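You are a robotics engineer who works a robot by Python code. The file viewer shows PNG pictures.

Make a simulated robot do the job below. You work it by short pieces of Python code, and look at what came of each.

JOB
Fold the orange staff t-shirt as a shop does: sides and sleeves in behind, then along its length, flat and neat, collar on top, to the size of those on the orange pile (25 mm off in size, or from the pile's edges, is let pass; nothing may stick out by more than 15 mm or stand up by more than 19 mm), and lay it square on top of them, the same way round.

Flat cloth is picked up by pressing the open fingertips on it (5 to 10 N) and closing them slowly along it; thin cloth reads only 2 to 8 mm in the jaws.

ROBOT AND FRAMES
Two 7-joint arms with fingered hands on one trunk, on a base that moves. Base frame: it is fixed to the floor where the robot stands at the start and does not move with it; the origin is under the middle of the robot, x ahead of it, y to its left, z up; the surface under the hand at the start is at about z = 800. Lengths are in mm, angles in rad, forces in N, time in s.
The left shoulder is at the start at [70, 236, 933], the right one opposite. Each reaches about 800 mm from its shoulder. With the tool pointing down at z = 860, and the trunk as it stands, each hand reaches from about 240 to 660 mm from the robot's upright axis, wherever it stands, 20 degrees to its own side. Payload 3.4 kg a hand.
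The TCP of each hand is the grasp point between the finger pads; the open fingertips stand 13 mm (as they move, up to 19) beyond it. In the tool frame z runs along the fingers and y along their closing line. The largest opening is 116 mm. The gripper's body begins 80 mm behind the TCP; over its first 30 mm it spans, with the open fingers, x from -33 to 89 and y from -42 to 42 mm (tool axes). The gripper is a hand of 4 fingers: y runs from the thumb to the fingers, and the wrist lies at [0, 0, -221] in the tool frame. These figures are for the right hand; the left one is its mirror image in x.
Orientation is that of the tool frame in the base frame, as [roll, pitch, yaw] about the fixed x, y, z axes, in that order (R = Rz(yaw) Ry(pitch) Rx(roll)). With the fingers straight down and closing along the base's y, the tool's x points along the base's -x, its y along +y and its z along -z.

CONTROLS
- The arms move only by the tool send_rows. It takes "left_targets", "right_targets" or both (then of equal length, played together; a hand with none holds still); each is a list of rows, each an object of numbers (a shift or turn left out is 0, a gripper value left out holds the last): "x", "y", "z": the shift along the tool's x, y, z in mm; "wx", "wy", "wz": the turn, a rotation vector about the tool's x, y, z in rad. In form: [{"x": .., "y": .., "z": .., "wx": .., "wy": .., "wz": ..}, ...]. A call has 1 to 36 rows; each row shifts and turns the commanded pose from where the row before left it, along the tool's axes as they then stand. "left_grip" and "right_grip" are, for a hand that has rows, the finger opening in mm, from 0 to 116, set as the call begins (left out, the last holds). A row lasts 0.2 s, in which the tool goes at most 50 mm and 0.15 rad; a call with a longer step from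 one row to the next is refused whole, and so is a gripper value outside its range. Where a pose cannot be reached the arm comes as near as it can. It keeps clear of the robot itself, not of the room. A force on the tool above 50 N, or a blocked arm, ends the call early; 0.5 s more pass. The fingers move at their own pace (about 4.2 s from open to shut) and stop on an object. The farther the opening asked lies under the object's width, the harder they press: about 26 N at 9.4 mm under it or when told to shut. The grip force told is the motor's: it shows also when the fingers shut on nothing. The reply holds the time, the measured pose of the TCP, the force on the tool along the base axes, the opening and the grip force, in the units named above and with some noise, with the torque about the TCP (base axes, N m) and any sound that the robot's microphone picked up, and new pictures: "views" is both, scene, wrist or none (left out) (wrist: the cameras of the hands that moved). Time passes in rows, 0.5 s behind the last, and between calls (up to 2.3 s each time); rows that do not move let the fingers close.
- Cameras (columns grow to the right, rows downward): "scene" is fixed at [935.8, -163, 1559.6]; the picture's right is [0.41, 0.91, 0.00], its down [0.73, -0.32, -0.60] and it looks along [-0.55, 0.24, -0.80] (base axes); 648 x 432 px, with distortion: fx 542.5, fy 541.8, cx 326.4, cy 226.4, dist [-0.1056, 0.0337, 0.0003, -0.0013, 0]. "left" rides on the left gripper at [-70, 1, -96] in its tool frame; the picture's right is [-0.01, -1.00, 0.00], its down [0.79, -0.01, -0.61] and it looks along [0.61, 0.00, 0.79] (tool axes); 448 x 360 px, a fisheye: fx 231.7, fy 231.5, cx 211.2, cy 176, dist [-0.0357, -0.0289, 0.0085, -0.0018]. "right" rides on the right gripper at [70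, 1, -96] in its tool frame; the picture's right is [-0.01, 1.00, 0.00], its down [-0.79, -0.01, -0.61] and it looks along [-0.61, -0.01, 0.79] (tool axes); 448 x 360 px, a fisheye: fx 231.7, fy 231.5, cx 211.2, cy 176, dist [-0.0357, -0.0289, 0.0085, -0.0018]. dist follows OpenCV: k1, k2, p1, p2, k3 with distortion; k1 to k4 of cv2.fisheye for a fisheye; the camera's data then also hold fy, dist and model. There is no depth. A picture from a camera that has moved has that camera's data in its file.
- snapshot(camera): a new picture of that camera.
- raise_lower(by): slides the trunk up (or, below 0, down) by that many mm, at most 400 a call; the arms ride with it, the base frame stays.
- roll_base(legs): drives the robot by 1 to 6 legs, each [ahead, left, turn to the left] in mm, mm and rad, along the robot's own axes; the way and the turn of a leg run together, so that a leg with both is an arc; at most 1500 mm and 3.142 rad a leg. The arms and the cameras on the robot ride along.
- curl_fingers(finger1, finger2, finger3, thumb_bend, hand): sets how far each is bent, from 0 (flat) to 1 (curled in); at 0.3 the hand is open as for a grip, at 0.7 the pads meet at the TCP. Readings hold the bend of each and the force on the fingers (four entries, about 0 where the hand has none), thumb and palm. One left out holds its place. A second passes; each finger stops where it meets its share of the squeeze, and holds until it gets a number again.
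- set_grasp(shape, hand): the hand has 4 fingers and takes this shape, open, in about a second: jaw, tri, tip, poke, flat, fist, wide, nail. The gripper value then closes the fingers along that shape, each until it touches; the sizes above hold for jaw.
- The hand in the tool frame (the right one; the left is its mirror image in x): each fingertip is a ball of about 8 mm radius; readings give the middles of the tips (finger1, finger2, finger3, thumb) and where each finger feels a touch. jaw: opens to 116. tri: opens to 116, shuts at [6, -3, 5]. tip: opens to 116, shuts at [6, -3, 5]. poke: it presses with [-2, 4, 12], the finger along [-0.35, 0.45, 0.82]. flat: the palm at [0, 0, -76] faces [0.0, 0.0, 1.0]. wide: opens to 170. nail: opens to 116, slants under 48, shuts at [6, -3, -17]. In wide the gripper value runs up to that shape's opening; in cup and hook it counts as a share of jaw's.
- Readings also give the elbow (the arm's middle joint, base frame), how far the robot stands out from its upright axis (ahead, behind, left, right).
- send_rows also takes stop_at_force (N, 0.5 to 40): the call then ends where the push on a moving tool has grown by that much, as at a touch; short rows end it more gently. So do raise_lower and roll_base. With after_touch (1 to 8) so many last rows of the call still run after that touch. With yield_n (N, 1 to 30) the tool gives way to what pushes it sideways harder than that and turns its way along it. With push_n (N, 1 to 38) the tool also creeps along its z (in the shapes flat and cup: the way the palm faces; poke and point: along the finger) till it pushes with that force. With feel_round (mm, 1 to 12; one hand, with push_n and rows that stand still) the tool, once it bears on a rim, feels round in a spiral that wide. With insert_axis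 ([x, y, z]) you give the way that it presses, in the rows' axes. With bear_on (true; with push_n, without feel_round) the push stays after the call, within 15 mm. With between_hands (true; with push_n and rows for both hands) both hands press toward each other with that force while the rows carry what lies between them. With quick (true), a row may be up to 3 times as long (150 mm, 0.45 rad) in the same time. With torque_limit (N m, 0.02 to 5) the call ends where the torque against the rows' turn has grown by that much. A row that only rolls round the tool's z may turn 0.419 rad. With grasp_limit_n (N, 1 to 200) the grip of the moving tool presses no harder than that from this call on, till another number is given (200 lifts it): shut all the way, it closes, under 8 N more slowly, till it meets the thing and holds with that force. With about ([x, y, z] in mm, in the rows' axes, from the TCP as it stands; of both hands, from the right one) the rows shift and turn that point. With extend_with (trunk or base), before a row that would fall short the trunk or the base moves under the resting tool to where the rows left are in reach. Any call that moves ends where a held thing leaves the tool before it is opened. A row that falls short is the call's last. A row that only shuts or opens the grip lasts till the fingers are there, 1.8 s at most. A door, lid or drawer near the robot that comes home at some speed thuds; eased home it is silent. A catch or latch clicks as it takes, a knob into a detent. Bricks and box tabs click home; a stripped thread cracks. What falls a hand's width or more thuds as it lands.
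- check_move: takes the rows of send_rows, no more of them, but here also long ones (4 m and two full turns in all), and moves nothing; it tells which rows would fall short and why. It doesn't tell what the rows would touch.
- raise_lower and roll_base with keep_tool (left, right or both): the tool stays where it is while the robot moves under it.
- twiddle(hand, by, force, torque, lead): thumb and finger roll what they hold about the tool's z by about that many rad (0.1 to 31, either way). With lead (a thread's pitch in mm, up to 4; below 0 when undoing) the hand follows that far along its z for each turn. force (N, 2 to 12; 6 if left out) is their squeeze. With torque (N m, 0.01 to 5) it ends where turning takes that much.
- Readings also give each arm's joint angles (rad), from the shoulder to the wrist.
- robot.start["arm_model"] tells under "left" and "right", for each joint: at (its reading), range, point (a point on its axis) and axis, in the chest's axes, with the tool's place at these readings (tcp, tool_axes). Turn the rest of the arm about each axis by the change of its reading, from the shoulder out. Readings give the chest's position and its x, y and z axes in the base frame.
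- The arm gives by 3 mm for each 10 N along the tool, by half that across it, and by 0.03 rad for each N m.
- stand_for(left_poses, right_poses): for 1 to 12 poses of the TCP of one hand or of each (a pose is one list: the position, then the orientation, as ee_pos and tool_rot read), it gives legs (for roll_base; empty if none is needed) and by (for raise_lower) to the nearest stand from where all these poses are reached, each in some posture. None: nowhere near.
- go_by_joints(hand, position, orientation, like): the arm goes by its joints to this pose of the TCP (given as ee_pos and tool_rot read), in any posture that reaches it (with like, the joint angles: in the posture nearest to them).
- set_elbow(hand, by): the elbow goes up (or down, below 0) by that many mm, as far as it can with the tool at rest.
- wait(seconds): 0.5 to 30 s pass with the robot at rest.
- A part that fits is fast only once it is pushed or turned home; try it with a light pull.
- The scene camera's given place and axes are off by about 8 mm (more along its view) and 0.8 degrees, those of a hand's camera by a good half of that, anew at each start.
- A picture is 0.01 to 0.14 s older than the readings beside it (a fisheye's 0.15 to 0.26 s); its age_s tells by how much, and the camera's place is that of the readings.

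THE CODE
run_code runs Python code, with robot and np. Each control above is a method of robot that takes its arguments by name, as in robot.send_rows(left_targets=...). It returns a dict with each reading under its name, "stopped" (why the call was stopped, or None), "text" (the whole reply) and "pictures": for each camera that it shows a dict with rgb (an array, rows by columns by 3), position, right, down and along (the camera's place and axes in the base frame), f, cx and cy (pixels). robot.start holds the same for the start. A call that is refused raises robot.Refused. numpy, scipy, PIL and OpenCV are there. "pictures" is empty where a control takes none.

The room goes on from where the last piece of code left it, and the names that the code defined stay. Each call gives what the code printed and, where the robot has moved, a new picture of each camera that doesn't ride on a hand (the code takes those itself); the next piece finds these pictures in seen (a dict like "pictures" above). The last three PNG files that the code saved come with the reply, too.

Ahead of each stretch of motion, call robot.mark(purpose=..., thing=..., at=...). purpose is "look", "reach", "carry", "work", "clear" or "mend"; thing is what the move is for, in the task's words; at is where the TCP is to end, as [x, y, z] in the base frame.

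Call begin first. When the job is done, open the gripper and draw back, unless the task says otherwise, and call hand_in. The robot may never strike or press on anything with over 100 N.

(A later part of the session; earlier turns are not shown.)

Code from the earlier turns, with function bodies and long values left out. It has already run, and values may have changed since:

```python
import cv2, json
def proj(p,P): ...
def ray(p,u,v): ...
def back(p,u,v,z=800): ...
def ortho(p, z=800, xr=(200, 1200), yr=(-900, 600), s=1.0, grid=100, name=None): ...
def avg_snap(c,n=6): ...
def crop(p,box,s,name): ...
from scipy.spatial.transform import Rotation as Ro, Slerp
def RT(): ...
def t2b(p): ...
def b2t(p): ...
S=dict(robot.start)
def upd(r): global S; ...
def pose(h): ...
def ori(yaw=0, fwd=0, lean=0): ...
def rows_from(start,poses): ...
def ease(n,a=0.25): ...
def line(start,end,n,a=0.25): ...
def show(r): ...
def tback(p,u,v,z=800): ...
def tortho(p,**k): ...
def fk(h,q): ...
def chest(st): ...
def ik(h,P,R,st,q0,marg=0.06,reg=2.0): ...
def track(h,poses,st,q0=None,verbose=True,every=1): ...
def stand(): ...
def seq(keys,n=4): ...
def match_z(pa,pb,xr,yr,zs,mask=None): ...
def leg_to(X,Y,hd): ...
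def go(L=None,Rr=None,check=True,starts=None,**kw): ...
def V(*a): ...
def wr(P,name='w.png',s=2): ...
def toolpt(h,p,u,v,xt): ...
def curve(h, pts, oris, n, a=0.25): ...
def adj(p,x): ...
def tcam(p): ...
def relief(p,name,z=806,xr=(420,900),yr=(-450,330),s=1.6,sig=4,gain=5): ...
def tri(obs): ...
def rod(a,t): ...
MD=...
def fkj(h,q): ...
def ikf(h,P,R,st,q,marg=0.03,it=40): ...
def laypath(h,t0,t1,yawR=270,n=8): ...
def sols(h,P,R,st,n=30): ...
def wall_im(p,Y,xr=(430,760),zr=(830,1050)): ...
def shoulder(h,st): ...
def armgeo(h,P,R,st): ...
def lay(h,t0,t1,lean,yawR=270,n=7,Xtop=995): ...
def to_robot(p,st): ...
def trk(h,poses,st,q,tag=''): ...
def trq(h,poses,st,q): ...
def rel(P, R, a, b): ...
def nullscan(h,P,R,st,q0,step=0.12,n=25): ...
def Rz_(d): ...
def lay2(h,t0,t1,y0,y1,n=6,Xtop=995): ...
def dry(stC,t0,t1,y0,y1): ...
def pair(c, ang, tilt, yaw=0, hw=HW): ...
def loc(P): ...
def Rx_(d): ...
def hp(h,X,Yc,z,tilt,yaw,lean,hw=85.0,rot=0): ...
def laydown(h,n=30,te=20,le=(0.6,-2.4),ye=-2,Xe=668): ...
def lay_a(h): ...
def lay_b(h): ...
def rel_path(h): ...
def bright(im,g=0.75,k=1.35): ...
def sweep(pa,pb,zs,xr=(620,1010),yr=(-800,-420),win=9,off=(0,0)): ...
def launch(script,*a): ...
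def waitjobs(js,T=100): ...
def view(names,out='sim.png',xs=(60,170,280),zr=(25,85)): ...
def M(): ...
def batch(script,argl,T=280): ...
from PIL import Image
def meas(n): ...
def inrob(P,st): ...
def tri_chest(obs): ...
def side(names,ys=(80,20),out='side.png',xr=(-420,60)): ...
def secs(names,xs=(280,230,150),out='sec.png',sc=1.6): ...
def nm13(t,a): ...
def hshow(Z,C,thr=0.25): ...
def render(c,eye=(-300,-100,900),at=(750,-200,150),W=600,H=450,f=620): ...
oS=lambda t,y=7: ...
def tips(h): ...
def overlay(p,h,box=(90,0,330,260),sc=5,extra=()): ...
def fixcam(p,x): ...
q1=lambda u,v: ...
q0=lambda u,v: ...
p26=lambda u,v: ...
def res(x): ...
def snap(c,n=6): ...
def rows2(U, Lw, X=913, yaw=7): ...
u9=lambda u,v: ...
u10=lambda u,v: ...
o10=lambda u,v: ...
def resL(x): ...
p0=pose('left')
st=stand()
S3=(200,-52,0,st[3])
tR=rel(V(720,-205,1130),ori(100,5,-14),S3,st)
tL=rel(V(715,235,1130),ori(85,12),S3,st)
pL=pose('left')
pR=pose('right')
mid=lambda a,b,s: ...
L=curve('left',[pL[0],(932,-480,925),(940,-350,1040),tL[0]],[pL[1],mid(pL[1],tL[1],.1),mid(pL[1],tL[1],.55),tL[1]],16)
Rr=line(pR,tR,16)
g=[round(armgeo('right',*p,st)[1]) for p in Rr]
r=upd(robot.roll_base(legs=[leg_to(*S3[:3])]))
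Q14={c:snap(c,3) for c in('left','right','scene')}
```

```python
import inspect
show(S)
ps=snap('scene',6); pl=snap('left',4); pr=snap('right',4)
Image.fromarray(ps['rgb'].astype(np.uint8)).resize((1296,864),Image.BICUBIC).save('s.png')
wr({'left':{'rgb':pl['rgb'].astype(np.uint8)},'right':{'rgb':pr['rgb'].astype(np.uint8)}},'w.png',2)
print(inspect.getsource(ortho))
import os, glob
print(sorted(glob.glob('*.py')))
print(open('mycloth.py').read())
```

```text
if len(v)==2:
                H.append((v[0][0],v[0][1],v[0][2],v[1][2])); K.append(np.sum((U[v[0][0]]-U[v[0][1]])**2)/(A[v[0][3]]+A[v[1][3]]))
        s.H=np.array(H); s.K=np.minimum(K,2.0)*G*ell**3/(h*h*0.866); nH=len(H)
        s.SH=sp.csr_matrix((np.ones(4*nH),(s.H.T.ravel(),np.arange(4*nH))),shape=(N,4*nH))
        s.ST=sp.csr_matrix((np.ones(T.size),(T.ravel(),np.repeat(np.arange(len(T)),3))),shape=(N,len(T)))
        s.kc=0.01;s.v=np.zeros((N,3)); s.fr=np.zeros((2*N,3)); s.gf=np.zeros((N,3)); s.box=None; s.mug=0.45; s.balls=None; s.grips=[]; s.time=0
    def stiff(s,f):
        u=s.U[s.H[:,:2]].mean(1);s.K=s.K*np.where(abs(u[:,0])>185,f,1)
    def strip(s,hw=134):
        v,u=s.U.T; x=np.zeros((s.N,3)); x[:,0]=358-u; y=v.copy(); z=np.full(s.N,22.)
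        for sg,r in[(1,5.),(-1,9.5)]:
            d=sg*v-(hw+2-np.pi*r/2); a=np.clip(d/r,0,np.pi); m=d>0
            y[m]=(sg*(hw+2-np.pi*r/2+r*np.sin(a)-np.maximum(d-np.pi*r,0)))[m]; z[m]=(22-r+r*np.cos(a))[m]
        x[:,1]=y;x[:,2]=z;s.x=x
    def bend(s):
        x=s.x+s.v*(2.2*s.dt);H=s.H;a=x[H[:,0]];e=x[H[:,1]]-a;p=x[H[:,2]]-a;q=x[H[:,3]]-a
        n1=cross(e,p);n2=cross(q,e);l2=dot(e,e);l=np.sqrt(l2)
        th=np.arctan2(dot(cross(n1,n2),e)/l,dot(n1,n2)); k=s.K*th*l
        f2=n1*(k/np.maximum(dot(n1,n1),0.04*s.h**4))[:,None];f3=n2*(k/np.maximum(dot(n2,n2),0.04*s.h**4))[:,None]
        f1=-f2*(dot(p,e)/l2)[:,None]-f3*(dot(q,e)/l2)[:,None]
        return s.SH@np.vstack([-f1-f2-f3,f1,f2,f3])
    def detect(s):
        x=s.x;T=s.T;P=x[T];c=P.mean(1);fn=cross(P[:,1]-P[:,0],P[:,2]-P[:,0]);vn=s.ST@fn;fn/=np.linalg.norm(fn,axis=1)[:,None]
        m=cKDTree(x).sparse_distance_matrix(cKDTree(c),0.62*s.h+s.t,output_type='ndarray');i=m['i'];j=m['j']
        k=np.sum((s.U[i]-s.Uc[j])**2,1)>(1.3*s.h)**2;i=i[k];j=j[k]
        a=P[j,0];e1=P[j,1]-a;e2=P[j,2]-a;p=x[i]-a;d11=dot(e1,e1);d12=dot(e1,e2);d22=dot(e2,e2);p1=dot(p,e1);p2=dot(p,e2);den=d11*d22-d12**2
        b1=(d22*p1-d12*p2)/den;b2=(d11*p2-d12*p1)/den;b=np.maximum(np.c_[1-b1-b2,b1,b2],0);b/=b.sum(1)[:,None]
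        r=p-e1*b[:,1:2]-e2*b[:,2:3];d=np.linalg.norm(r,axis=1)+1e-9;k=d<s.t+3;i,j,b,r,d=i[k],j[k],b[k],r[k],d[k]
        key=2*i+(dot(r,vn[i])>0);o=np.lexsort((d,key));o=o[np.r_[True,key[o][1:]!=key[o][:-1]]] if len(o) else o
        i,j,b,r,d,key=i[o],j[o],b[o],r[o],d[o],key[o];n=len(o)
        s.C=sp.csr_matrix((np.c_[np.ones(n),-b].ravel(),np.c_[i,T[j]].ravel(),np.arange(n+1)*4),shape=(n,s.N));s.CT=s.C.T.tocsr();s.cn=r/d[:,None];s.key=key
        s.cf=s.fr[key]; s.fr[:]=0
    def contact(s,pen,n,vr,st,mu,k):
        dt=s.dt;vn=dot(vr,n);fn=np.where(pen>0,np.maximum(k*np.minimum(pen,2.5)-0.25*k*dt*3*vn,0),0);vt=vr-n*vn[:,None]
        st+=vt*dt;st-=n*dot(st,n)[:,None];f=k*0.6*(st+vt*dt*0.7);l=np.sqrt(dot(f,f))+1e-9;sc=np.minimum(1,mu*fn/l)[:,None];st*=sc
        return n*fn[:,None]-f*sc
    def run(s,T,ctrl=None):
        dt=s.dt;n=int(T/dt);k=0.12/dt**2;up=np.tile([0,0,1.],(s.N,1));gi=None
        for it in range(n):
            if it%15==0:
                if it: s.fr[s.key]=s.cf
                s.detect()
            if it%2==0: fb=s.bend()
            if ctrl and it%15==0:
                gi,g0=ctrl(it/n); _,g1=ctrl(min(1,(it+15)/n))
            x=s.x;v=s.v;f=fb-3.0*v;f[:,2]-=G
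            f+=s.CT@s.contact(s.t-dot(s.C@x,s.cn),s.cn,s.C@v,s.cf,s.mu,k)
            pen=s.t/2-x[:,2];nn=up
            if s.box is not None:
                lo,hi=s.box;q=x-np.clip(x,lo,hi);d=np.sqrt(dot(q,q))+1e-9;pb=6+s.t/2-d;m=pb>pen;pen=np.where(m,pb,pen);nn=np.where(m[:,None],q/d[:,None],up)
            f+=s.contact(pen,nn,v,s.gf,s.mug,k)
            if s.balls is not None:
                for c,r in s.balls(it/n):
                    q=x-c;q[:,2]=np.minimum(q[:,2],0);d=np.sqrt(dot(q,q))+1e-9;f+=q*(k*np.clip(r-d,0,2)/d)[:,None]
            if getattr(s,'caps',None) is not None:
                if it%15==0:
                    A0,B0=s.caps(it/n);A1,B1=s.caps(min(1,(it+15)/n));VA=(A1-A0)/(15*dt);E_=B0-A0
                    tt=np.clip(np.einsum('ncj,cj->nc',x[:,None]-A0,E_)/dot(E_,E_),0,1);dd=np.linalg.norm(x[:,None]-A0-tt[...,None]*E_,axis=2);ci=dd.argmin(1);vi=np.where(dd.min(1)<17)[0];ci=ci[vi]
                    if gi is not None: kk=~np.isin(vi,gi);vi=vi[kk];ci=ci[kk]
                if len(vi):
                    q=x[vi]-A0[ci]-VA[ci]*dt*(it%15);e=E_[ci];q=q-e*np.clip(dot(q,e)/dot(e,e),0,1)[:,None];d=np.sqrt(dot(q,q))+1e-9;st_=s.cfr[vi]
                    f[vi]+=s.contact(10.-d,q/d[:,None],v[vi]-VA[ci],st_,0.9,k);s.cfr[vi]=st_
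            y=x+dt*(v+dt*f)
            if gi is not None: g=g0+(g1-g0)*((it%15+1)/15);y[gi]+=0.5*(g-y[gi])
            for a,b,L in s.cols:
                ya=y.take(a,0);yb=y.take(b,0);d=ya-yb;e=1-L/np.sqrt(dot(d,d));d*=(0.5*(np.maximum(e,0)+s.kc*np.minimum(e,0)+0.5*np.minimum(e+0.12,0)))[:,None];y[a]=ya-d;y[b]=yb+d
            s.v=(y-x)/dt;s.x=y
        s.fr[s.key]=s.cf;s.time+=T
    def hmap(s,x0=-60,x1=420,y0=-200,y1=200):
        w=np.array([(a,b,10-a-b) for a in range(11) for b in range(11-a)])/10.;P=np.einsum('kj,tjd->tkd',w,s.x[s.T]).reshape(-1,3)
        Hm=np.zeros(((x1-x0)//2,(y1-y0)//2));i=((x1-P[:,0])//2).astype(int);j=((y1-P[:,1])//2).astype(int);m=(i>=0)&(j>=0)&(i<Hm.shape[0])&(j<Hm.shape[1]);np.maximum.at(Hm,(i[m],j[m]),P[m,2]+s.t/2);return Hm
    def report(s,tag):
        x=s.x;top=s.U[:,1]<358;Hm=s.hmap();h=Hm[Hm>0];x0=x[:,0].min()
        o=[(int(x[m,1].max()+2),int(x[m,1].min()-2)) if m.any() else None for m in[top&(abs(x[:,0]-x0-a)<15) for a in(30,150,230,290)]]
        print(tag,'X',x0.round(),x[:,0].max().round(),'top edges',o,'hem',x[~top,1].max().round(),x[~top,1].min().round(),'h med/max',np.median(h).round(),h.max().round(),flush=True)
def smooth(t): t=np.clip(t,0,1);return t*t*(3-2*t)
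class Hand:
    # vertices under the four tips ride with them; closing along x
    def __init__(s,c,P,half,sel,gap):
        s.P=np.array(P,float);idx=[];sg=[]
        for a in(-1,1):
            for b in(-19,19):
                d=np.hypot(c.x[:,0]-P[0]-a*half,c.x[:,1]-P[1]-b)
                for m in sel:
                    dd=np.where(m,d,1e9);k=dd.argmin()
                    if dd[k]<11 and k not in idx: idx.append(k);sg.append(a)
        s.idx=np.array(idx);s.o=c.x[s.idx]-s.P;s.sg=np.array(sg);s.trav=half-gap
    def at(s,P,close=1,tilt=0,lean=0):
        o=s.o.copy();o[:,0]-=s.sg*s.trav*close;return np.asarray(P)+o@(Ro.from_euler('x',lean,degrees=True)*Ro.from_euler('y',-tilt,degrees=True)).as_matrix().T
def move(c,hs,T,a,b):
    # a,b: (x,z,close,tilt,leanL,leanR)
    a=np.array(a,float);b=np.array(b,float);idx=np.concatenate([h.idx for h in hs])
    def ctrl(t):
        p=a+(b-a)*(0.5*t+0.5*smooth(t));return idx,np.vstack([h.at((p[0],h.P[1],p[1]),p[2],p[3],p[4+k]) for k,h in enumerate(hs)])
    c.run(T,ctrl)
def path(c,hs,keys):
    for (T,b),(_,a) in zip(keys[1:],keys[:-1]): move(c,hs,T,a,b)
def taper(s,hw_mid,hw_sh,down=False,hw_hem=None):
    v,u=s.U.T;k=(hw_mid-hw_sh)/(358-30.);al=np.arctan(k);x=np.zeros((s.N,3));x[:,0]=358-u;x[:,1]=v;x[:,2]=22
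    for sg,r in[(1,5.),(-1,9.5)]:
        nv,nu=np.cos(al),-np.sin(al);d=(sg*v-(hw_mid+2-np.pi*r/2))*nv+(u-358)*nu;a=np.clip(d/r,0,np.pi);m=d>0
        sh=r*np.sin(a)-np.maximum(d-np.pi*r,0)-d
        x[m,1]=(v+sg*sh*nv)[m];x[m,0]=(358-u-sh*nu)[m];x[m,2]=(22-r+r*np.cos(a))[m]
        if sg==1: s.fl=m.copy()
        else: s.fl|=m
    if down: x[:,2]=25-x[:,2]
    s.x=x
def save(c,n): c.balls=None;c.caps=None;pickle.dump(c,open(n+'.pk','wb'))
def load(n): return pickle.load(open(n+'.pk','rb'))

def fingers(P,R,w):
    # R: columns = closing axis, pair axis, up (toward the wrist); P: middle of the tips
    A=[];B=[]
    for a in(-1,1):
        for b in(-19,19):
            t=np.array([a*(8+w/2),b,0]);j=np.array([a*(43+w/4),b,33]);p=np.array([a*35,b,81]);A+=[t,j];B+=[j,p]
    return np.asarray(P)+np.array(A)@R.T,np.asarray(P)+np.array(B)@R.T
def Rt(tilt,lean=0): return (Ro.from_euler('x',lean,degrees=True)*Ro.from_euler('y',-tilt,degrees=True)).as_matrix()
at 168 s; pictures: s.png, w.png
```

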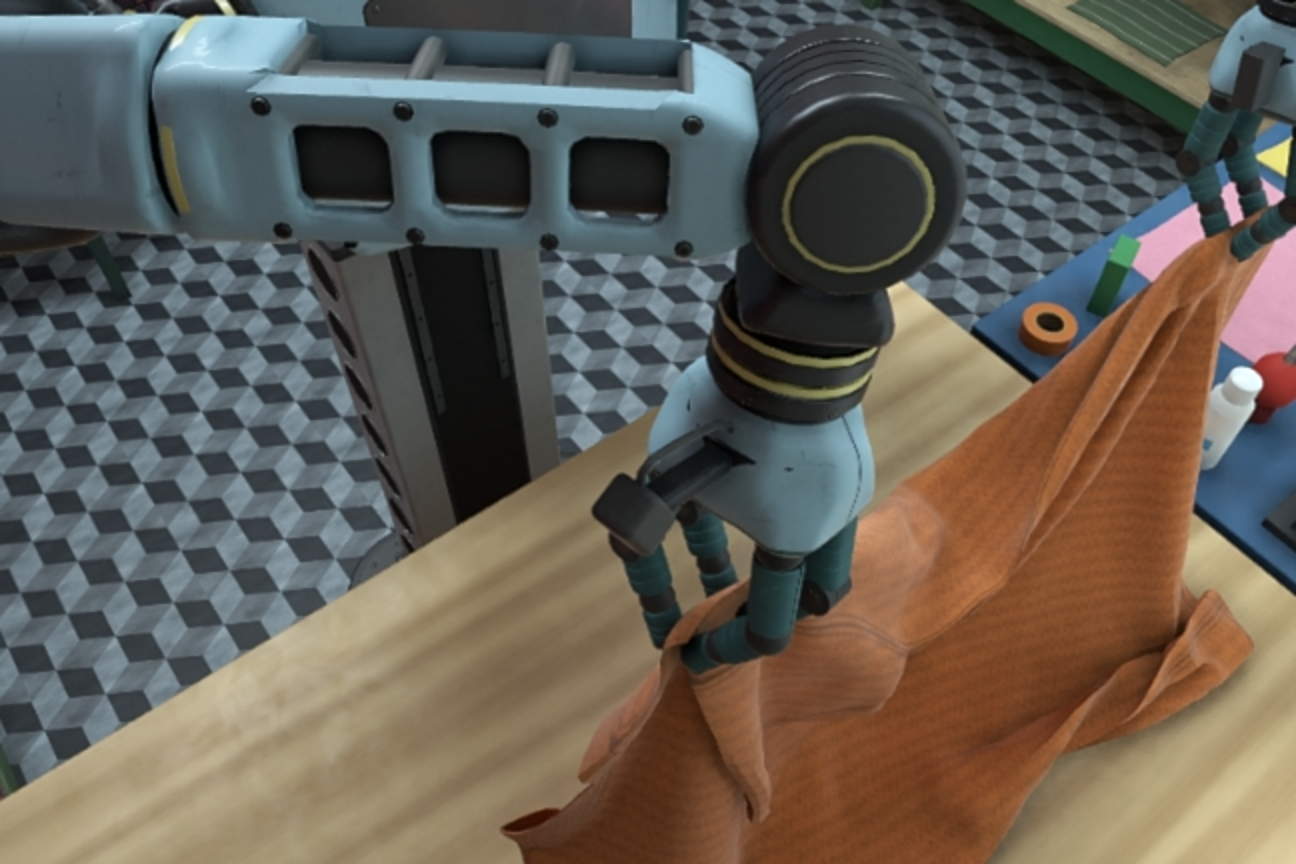

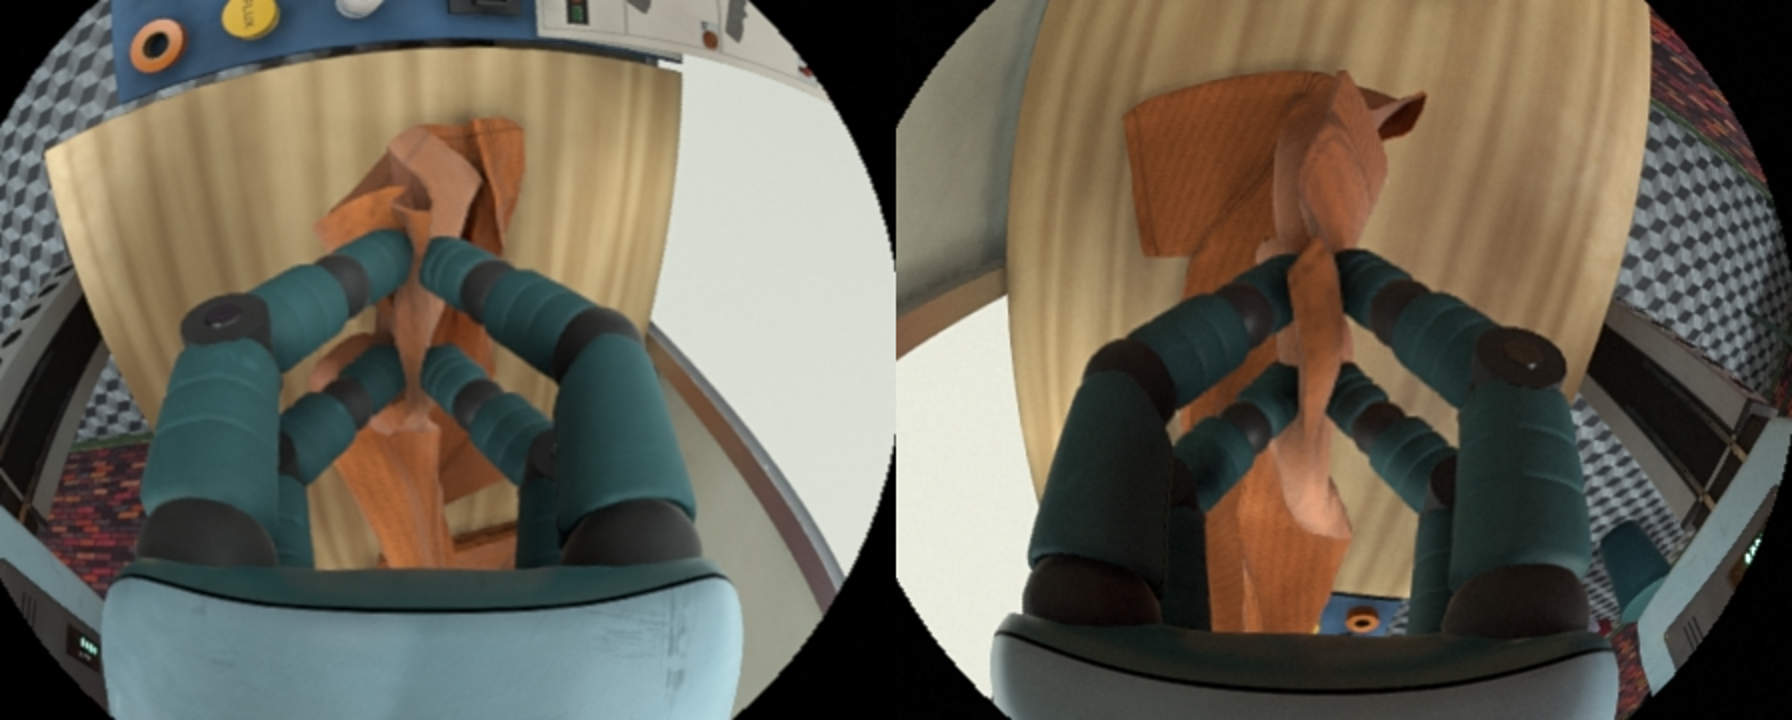

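```python
show(S)
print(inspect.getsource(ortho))
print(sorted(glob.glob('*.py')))
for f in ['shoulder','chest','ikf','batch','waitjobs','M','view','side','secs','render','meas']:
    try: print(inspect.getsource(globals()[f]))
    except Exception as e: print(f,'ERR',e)
```

```text
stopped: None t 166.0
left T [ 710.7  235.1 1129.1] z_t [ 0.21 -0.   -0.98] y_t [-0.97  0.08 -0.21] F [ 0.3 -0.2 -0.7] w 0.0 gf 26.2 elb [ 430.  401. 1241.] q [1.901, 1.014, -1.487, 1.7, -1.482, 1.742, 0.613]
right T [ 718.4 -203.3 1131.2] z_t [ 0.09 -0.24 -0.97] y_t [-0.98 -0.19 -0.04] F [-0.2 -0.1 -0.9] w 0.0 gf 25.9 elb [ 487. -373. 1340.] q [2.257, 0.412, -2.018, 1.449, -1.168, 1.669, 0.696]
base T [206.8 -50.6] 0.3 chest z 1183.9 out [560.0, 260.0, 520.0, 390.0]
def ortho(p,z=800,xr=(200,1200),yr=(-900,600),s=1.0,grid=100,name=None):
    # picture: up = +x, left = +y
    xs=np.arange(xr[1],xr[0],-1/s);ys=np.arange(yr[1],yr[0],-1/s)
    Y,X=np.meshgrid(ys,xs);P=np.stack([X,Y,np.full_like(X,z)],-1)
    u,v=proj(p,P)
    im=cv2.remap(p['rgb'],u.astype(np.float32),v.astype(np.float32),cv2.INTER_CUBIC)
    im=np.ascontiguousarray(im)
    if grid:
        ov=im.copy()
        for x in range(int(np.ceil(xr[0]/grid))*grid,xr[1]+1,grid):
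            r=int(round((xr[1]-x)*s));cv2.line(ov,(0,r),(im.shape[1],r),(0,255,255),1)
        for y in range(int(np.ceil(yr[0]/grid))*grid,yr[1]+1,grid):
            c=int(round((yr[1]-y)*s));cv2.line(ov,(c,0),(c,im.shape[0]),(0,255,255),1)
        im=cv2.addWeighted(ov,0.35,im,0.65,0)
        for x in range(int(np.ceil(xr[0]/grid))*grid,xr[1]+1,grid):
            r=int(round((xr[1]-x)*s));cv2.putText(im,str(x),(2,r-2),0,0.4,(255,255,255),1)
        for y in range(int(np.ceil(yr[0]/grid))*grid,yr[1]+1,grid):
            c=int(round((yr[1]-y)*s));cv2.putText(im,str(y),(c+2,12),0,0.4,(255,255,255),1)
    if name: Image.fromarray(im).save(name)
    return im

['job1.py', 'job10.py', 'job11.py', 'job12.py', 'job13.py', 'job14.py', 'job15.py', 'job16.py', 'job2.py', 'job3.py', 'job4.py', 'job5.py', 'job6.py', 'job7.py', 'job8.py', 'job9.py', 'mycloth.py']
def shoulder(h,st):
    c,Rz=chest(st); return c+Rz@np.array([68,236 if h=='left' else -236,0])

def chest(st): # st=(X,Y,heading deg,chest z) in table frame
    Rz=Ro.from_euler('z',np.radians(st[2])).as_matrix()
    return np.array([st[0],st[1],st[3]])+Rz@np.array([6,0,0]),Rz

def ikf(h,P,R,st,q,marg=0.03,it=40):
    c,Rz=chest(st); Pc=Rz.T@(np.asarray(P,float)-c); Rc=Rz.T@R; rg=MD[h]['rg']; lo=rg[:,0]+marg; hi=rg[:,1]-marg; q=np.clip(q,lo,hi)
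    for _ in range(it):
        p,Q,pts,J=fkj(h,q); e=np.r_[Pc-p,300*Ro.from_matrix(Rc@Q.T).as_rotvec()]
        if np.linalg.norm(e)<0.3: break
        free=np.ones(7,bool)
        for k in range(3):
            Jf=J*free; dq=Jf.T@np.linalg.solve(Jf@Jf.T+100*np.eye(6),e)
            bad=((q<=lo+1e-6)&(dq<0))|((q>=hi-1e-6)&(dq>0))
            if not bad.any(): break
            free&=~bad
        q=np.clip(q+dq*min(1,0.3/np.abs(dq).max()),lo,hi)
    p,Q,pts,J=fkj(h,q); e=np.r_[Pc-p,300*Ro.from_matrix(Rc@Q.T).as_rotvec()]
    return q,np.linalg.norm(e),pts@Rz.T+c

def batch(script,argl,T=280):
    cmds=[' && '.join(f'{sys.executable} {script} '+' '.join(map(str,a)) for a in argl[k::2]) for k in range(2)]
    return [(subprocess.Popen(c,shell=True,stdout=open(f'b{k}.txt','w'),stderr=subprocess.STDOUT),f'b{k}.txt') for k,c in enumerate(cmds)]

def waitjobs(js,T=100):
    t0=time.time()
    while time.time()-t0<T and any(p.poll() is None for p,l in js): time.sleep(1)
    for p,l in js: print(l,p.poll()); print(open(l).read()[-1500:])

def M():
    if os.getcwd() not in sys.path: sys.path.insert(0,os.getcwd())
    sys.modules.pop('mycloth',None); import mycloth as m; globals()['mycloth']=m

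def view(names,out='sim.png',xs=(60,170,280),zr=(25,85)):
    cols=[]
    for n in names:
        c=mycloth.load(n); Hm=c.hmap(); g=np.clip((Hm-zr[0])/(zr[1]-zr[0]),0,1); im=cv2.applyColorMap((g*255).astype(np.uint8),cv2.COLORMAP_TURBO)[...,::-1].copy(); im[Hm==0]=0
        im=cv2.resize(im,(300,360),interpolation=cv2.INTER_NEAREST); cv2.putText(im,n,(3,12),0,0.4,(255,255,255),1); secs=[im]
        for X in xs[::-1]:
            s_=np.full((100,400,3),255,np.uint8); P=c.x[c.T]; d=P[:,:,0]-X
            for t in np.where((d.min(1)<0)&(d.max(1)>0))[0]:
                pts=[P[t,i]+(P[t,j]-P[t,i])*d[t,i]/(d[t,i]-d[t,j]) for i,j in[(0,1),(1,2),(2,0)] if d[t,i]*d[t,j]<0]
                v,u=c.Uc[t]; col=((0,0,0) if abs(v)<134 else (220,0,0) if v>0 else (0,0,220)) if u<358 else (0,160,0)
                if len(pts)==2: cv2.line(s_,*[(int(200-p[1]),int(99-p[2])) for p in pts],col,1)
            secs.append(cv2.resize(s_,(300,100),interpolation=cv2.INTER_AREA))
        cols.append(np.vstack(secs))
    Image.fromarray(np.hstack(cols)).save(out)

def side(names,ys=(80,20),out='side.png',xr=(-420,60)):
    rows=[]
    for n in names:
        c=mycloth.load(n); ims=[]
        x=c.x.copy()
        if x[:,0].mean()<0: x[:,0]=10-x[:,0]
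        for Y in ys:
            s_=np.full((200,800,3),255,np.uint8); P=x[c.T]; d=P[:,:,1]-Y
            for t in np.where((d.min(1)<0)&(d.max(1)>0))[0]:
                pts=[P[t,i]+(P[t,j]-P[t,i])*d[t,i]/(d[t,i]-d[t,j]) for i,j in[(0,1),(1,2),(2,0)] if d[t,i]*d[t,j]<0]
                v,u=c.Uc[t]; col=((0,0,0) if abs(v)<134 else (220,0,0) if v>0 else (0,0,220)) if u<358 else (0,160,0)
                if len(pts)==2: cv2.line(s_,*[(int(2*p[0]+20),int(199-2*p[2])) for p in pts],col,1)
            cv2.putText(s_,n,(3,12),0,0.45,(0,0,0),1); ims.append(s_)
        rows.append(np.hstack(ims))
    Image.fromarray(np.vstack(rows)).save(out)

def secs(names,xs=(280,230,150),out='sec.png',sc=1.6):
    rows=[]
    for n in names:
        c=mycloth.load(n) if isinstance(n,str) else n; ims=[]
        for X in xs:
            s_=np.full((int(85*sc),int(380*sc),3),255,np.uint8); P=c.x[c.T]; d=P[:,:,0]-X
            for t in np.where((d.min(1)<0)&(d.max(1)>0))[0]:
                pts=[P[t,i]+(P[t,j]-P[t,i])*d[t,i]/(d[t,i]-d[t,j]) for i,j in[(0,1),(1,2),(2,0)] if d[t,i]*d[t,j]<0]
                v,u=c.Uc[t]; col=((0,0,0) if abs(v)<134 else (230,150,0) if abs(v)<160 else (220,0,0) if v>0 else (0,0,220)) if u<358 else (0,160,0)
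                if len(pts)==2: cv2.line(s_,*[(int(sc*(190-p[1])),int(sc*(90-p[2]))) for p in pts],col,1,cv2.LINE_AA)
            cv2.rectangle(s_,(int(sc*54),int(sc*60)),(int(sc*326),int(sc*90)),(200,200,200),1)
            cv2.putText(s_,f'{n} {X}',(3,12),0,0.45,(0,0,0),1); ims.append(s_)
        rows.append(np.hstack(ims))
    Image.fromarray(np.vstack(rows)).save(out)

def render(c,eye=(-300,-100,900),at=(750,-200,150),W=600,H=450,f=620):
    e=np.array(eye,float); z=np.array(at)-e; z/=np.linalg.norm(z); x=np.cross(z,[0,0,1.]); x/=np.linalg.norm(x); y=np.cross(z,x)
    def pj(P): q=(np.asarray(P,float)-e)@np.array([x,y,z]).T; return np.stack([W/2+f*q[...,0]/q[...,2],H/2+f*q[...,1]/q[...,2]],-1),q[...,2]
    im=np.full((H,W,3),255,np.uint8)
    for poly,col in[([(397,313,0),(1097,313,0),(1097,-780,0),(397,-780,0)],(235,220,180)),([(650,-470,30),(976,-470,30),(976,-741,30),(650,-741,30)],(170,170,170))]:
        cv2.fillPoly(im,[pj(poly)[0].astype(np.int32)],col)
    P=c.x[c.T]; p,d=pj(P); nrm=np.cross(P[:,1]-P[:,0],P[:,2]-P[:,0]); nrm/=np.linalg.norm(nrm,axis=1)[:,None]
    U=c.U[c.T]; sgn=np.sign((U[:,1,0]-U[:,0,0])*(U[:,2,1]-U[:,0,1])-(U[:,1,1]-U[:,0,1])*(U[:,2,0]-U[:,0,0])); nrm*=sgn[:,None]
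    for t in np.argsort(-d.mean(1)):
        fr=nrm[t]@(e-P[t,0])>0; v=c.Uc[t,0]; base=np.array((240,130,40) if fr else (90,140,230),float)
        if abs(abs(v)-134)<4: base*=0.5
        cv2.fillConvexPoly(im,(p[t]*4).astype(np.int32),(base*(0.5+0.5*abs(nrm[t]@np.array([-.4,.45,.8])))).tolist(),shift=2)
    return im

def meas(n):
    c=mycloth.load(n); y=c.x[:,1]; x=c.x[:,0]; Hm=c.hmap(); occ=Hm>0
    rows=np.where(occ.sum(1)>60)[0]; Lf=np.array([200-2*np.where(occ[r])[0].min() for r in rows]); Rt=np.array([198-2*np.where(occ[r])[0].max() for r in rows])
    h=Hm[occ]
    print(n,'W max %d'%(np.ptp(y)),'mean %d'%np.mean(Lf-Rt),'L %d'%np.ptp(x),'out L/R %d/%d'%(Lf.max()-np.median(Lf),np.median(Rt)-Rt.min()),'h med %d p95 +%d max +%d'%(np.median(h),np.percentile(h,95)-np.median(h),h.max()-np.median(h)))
at 168 s; pictures: none, as the robot has not moved
```

```python
st=stand(); print(st)
EL=(V(935,235,1445),ori(90,65,5)); ER=(V(935,-332,1365),ori(90,65,3))
Lp=line(pose('left'),EL,18); Rp=line(pose('right'),ER,18)
print(robot.check_move(left_targets=rows_from(pose('left'),Lp),right_targets=rows_from(pose('right'),Rp))['text'])
qL=trk('left',Lp[5::6],st,np.array(S['left_joint angles'])); qR=trk('right',Rp[5::6],st,np.array(S['right_joint angles']))
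L2=line(EL,(V(440,240,905),ori(90,10,5)),24,0); R2=line(ER,(V(450,-345,830),ori(90,10,0)),24,0)
trk('left',L2[3::4],st,qL); trk('right',R2[3::4],st,qR)
print(MD['right']['rg'].round(2).tolist())
cam=V(874,-372,1560)
for P,R in Rp[-6:]+R2[:4]:
    print([int(np.linalg.norm(P+R@V(*o)-cam)) for o in[(0,0,-60),(0,0,-120),(70,0,-96),(0,0,-221)]],end=' ')
```

```text
(np.float64(206.8182466814745), np.float64(-50.563058052304925), np.float64(0.2645081855743456), 1183.9)
left hand would fall short: row 17 (row 17: the arm is stretched; short by 4.0 mm and 0.0 rad; the last pose is in reach with the trunk moved by 100.0 mm; with extend_with the robot looks for a place from which the rows are in reach)
left fingertips at the last pose, as now bent (base frame): [[855.0, 461.0, 1435.0], [863.0, 424.0, 1431.0], [871.0, 425.0, 1447.0], [862.0, 460.0, 1449.0]]
right fingertips at the last pose, as now bent (base frame): [[992.0, -129.0, 1350.0], [984.0, -92.0, 1355.0], [991.0, -91.0, 1370.0], [998.0, -126.0, 1365.0]]
 left [ 773.  235. 1217.] 0.3 [ 2.    0.9  -1.43  1.52 -1.61  1.68  0.54] elb [ 452.  383. 1268.]
 left [ 872.  235. 1357.] 0.0 [ 2.11  0.62 -1.39  1.05 -1.82  1.43  0.34] elb [ 480.  323. 1312.]
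 left [ 935.  235. 1445.] 0.3 [ 2.19  0.26 -1.34  0.37 -1.88  1.14  0.05] elb [ 497.  229. 1347.]
 right [ 779. -239. 1196.] 0.1 [ 2.34  0.53 -2.    1.42 -1.31  1.52  0.64] elb [ 469. -402. 1349.]
 right [ 875. -296. 1300.] 0.0 [ 2.35  0.63 -1.96  1.24 -1.5   1.17  0.56] elb [ 457. -426. 1344.]
 right [ 935. -332. 1365.] 0.0 [ 2.29  0.61 -1.91  1.02 -1.56  0.89  0.51] elb [ 469. -421. 1334.]
 left [ 852.  236. 1355.] 0.0 [ 2.1   0.77 -1.39  1.33 -1.89  1.39  0.49] elb [ 462.  356. 1298.]
 left [ 770.  237. 1265.] 0.0 [ 2.04  1.04 -1.4   1.8  -1.81  1.53  0.69] elb [ 421.  408. 1263.]
 left [ 688.  238. 1175.] 0.0 [ 1.97  1.27 -1.42  2.17 -1.72  1.59  0.83] elb [ 375.  439. 1231.]
 left [ 605.  238. 1085.] 0.0 [ 1.89  1.5  -1.48  2.48 -1.69  1.59  0.94] elb [ 322.  457. 1202.]
 left [522. 239. 995.] 54.3 [ 1.71  1.56 -1.58  2.48 -1.68  1.56  0.9 ] elb [ 310.  459. 1189.]
 left [440. 240. 905.] 84.7 [ 1.89  1.63 -2.24  2.48 -1.91  1.4   0.89] elb [ 290.  460. 1170.]
 right [ 854. -334. 1276.] 0.1 [ 2.4   0.91 -2.01  1.57 -1.66  1.01  0.75] elb [ 418. -486. 1315.]
 right [ 773. -336. 1187.] 0.0 [ 2.46  1.15 -2.09  1.96 -1.71  1.13  0.86] elb [ 378. -526. 1279.]
 right [ 692. -338. 1098.] 0.0 [ 2.46  1.39 -2.18  2.28 -1.78  1.25  0.93] elb [ 340. -551. 1230.]
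 right [ 612. -341. 1008.] 7.9 [ 2.39  1.62 -2.3   2.48 -1.88  1.34  0.92] elb [ 301. -561. 1176.]
 right [ 531. -343.  919.] 41.0 [ 2.17  1.73 -2.4   2.48 -1.99  1.29  0.84] elb [ 275. -560. 1153.]
 right [ 450. -345.  830.] 40.9 [ 1.7   1.75 -2.43  2.48 -2.28  1.08  0.91] elb [ 257. -559. 1159.]
[[-1.15, 2.97], [-0.4, 2.57], [-2.57, 2.57], [0.03, 2.51], [-2.86, 2.86], [-2.01, 2.01], [-3.0, 3.0]]
[219, 199, 192, 204] [201, 183, 180, 193] [189, 171, 172, 186] [180, 162, 167, 180] [175, 158, 164, 177] [174, 156, 163, 176] [194, 179, 185, 197] [215, 202, 208, 218] [238, 225, 231, 239] [262, 249, 255, 260]
at 168 s; pictures: scene
```

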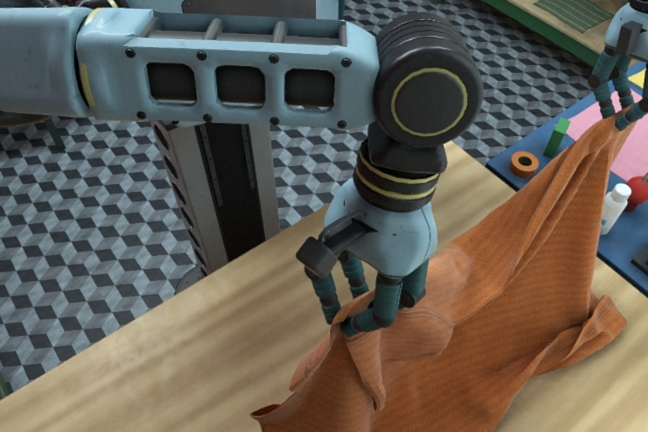

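```python
st2=(st[0],st[1],st[2],st[3]+240)
sL=(pose('left')[0]+V(0,0,240),pose('left')[1]); sR=(pose('right')[0]+V(0,0,240),pose('right')[1])
EL=(V(935,235,1450),ori(90,55,5)); ER=(V(935,-332,1370),ori(90,62,3))
Lp=line(sL,EL,14); Rp=line(sR,ER,14)
qL=trq('left',Lp,st2,np.array(S['left_joint angles'])); qR=trq('right',Rp,st2,np.array(S['right_joint angles']))
def lay(E,pts,tl,ln,n): return curve('x',[E[0]]+pts,[E[1]]+[ori(90,t,ln) for t in tl],n,0)
L2=lay(EL,[V(720,238,1215),V(440,240,905)],[20,0],5,24); R2=lay(ER,[V(720,-338,1135),V(450,-345,830)],[20,0],0,24)
trq('left',L2,st2,qL); trq('right',R2,st2,qR)
print(min(np.linalg.norm(P+R@V(*o)-cam) for P,R in Rp+R2 for o in[(0,0,-60),(0,0,-120),(70,0,-96),(0,0,-221)]))
robot.mark(purpose='mend',thing='orange staff t-shirt',at=t2b(ER[0]).tolist())
show(upd(robot.raise_lower(by=240)))
Lp=line(pose('left'),EL,14); Rp=line(pose('right'),ER,14)
r=go(Lp,Rp,views='wrist')
if r: wr(r['pictures'],'w.png',2)
```

```text
left [ 935.  235. 1450.] worst 0.2 [ 1.84  0.74 -1.51  1.26 -2.01  1.07  0.56] elb [ 491.  350. 1485.]
   right [ 935. -332. 1370.] worst 0.2 [ 2.08  0.82 -2.15  1.49 -2.11  0.59  1.12] elb [ 467. -470. 1510.]
   left [440. 240. 905.] worst 0.0 [ 1.    1.16 -2.13  2.09 -2.54  0.95  1.38] elb [ 380.  428. 1341.]
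   right [ 450. -345.  830.] worst 0.0 [ 1.12  0.88 -2.48  1.76 -2.56  0.56  1.62] elb [ 442. -486. 1322.]
137.35724113079033
stopped: None t 171.8
left T [ 712.5  234.  1368.3] z_t [ 0.21 -0.   -0.98] y_t [-0.98  0.08 -0.21] F [ 0.2  0.1 -2. ] w 0.0 gf 25.7 elb [ 430.  401. 1480.] q [1.899, 1.012, -1.484, 1.702, -1.484, 1.745, 0.614]
right T [ 720.2 -203.8 1369.5] z_t [ 0.09 -0.24 -0.97] y_t [-0.98 -0.19 -0.04] F [-0.3 -0.4 -1.3] w 0.0 gf 26.2 elb [ 487. -373. 1580.] q [2.257, 0.41, -2.021, 1.45, -1.164, 1.667, 0.696]
base T [206.7 -50.5] 0.3 chest z 1423.6 out [560.0, 260.0, 520.0, 400.0]
stopped: None t 176.1
left T [ 933.9  235.6 1450.7] z_t [ 0.82  0.05 -0.57] y_t [-0.57  0.07 -0.82] F [ 1.  -0.9 -1.7] w 0.0 gf 26.2 elb [ 484.  348. 1486.] q [1.852, 0.74, -1.51, 1.26, -2.004, 1.068, 0.555]
right T [ 934.4 -333.  1371.2] z_t [ 0.88  0.03 -0.47] y_t [-0.47  0.04 -0.88] F [-1.1 -0.7 -1.9] w 0.0 gf 25.9 elb [ 461. -473. 1509.] q [2.08, 0.829, -2.135, 1.489, -2.1, 0.602, 1.1]
base T [206.7 -50.5] 0.3 chest z 1422.9 out [750.0, 260.0, 460.0, 500.0]
at 176 s; pictures: scene, w.png
```

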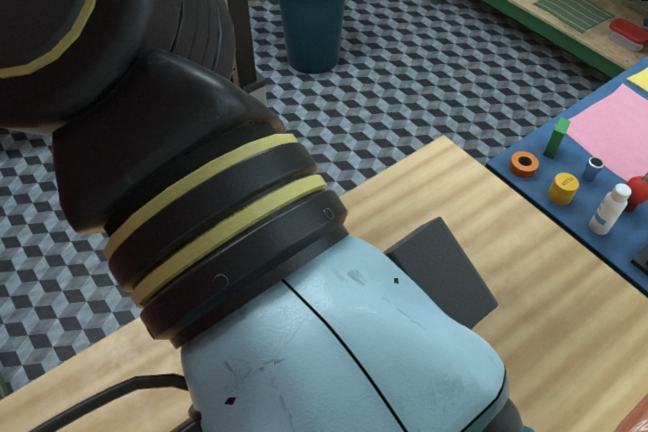

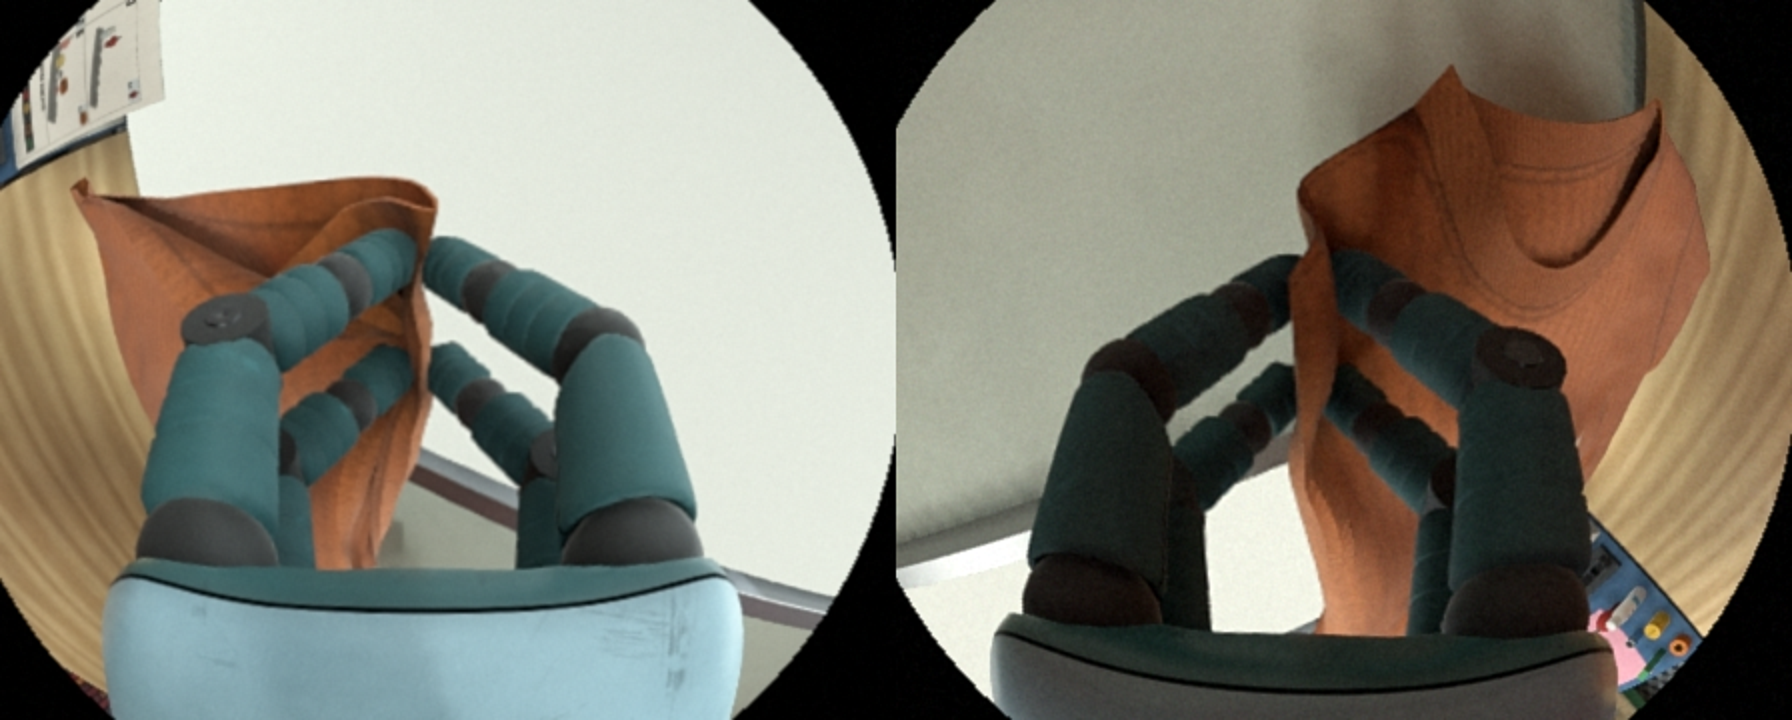

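```python
r=upd(robot.wait(seconds=1.0)); show(r)
pl=snap('left',8); pr=snap('right',8); HL,HR=pl,pr
a=bright(pl['rgb'].astype(float),0.8,1.15); b=bright(pr['rgb'].astype(float),0.75,1.4)
Image.fromarray(a[60:300,10:250]).resize((1080,1080),Image.BICUBIC).save('a.png')
Image.fromarray(b[20:330,170:440]).resize((1080,1240),Image.BICUBIC).save('b.png')
```

```text
stopped: None t 178.7
left T [ 933.9  235.5 1450.7] z_t [ 0.82  0.05 -0.57] y_t [-0.57  0.07 -0.82] F [ 1.2 -1.2 -1.8] w 0.0 gf 26.3 elb [ 484.  348. 1486.] q [1.852, 0.74, -1.51, 1.26, -2.004, 1.068, 0.555]
right T [ 934.2 -332.8 1371.2] z_t [ 0.88  0.03 -0.47] y_t [-0.47  0.04 -0.88] F [-1.4 -0.4 -1.5] w 0.0 gf 26.0 elb [ 461. -473. 1509.] q [2.08, 0.829, -2.135, 1.491, -2.1, 0.602, 1.101]
base T [206.7 -50.5] 0.3 chest z 1422.9 out [750.0, 260.0, 460.0, 500.0]
at 179 s; pictures: scene, a.png, b.png
```

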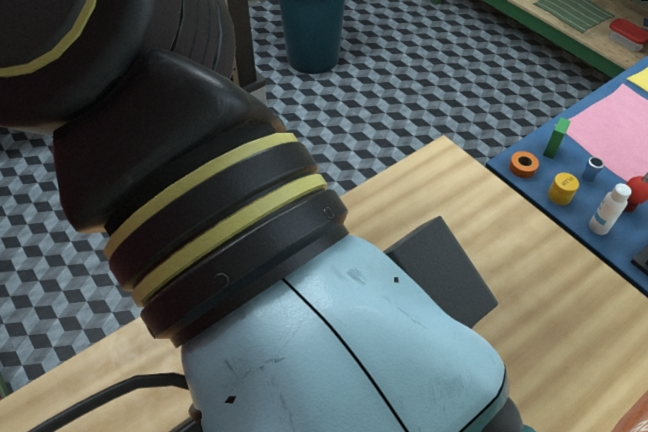

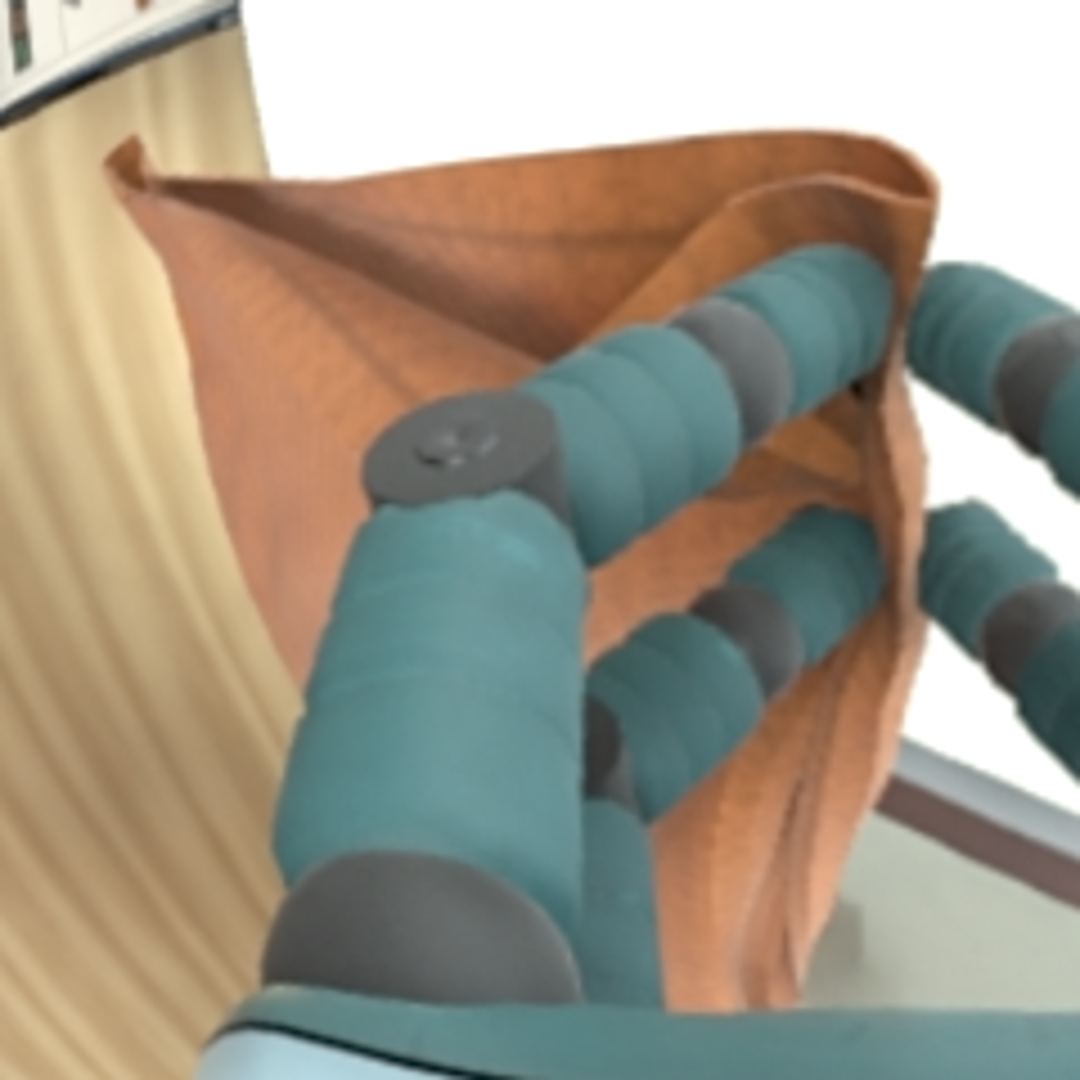

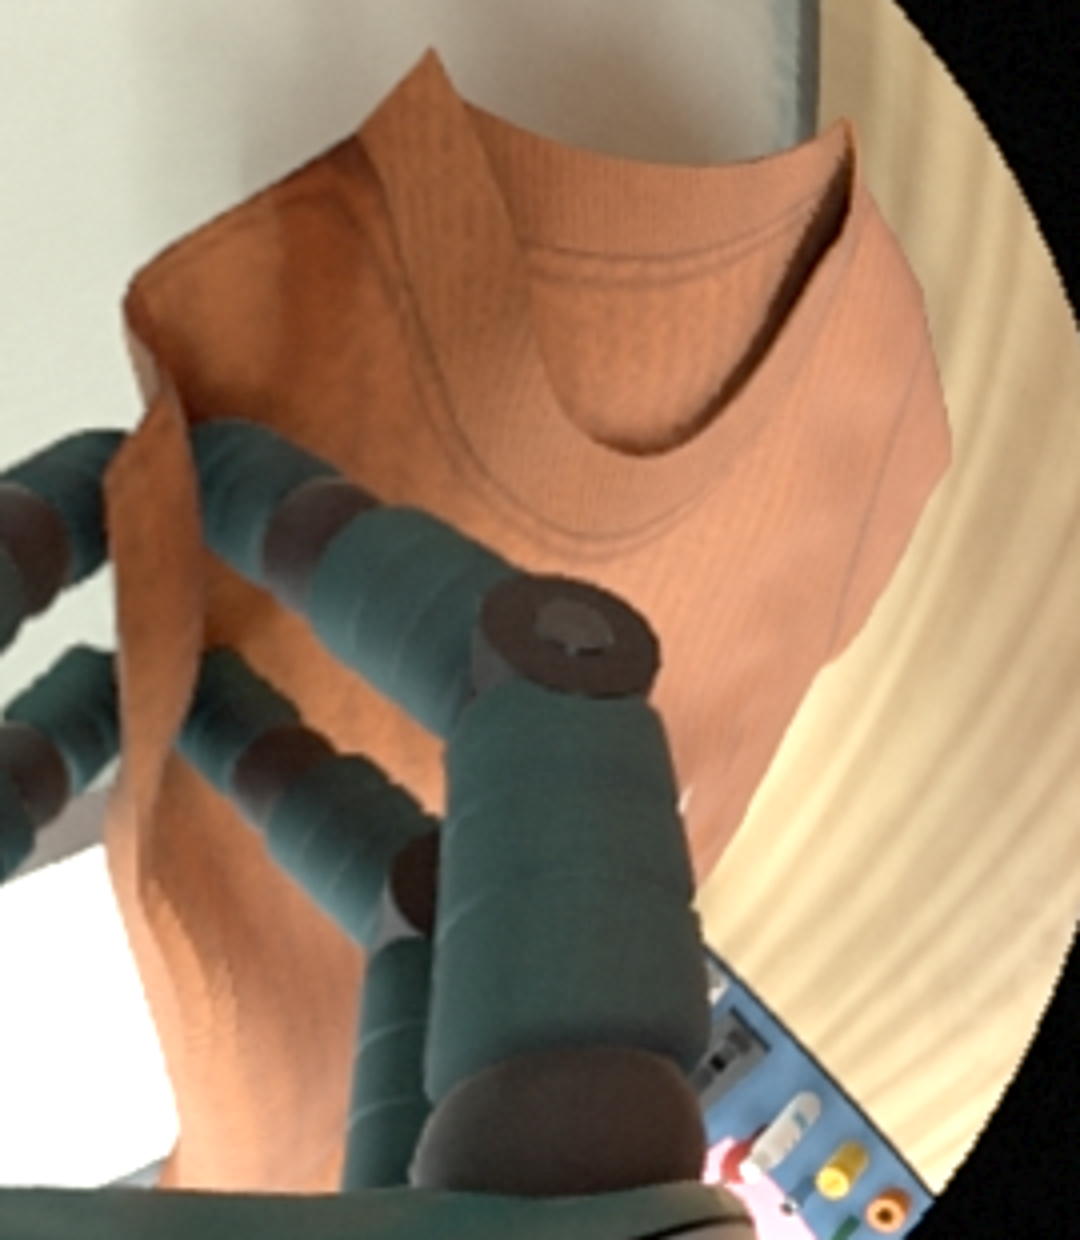

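```python
def vortho(p,X,yr=(-520,400),zr=(780,1520),s=1.0,k=1.3):
    ys=np.arange(yr[1],yr[0],-1/s); zs=np.arange(zr[1],zr[0],-1/s); Y,Z=np.meshgrid(ys,zs); P=np.stack([np.full_like(Y,X),Y,Z],-1)
    u,v=proj(tcam(p),P); im=np.ascontiguousarray(bright(cv2.remap(p['rgb'].astype(np.uint8),u.astype(np.float32),v.astype(np.float32),cv2.INTER_CUBIC).astype(float),0.8,k))
    for z in range(800,zr[1],100): r_=int((zr[1]-z)*s); cv2.line(im,(0,r_),(im.shape[1],r_),(0,255,255),1); cv2.putText(im,str(z),(2,r_-2),0,0.4,(0,0,0),1)
    for y in range(-500,yr[1],100): c_=int((yr[1]-y)*s); cv2.line(im,(c_,0),(c_,im.shape[0]),(0,255,255),1); cv2.putText(im,str(y),(c_+2,12),0,0.4,(0,0,0),1)
    return im
print(tcam(HL)['position'].round(),tcam(HR)['position'].round(),tips('left').round(),tips('right').round())
Image.fromarray(np.hstack([vortho(HL,948),vortho(HR,948)])).save('v.png')
```

```text
[ 849.  300. 1515.] [ 846. -410. 1412.] [[ 933.  255. 1443.]
 [ 933.  218. 1439.]
 [ 944.  217. 1452.]
 [ 943.  252. 1455.]] [[ 935. -352. 1359.]
 [ 935. -314. 1362.]
 [ 943. -314. 1376.]
 [ 941. -351. 1371.]]
at 179 s; pictures: v.png
```

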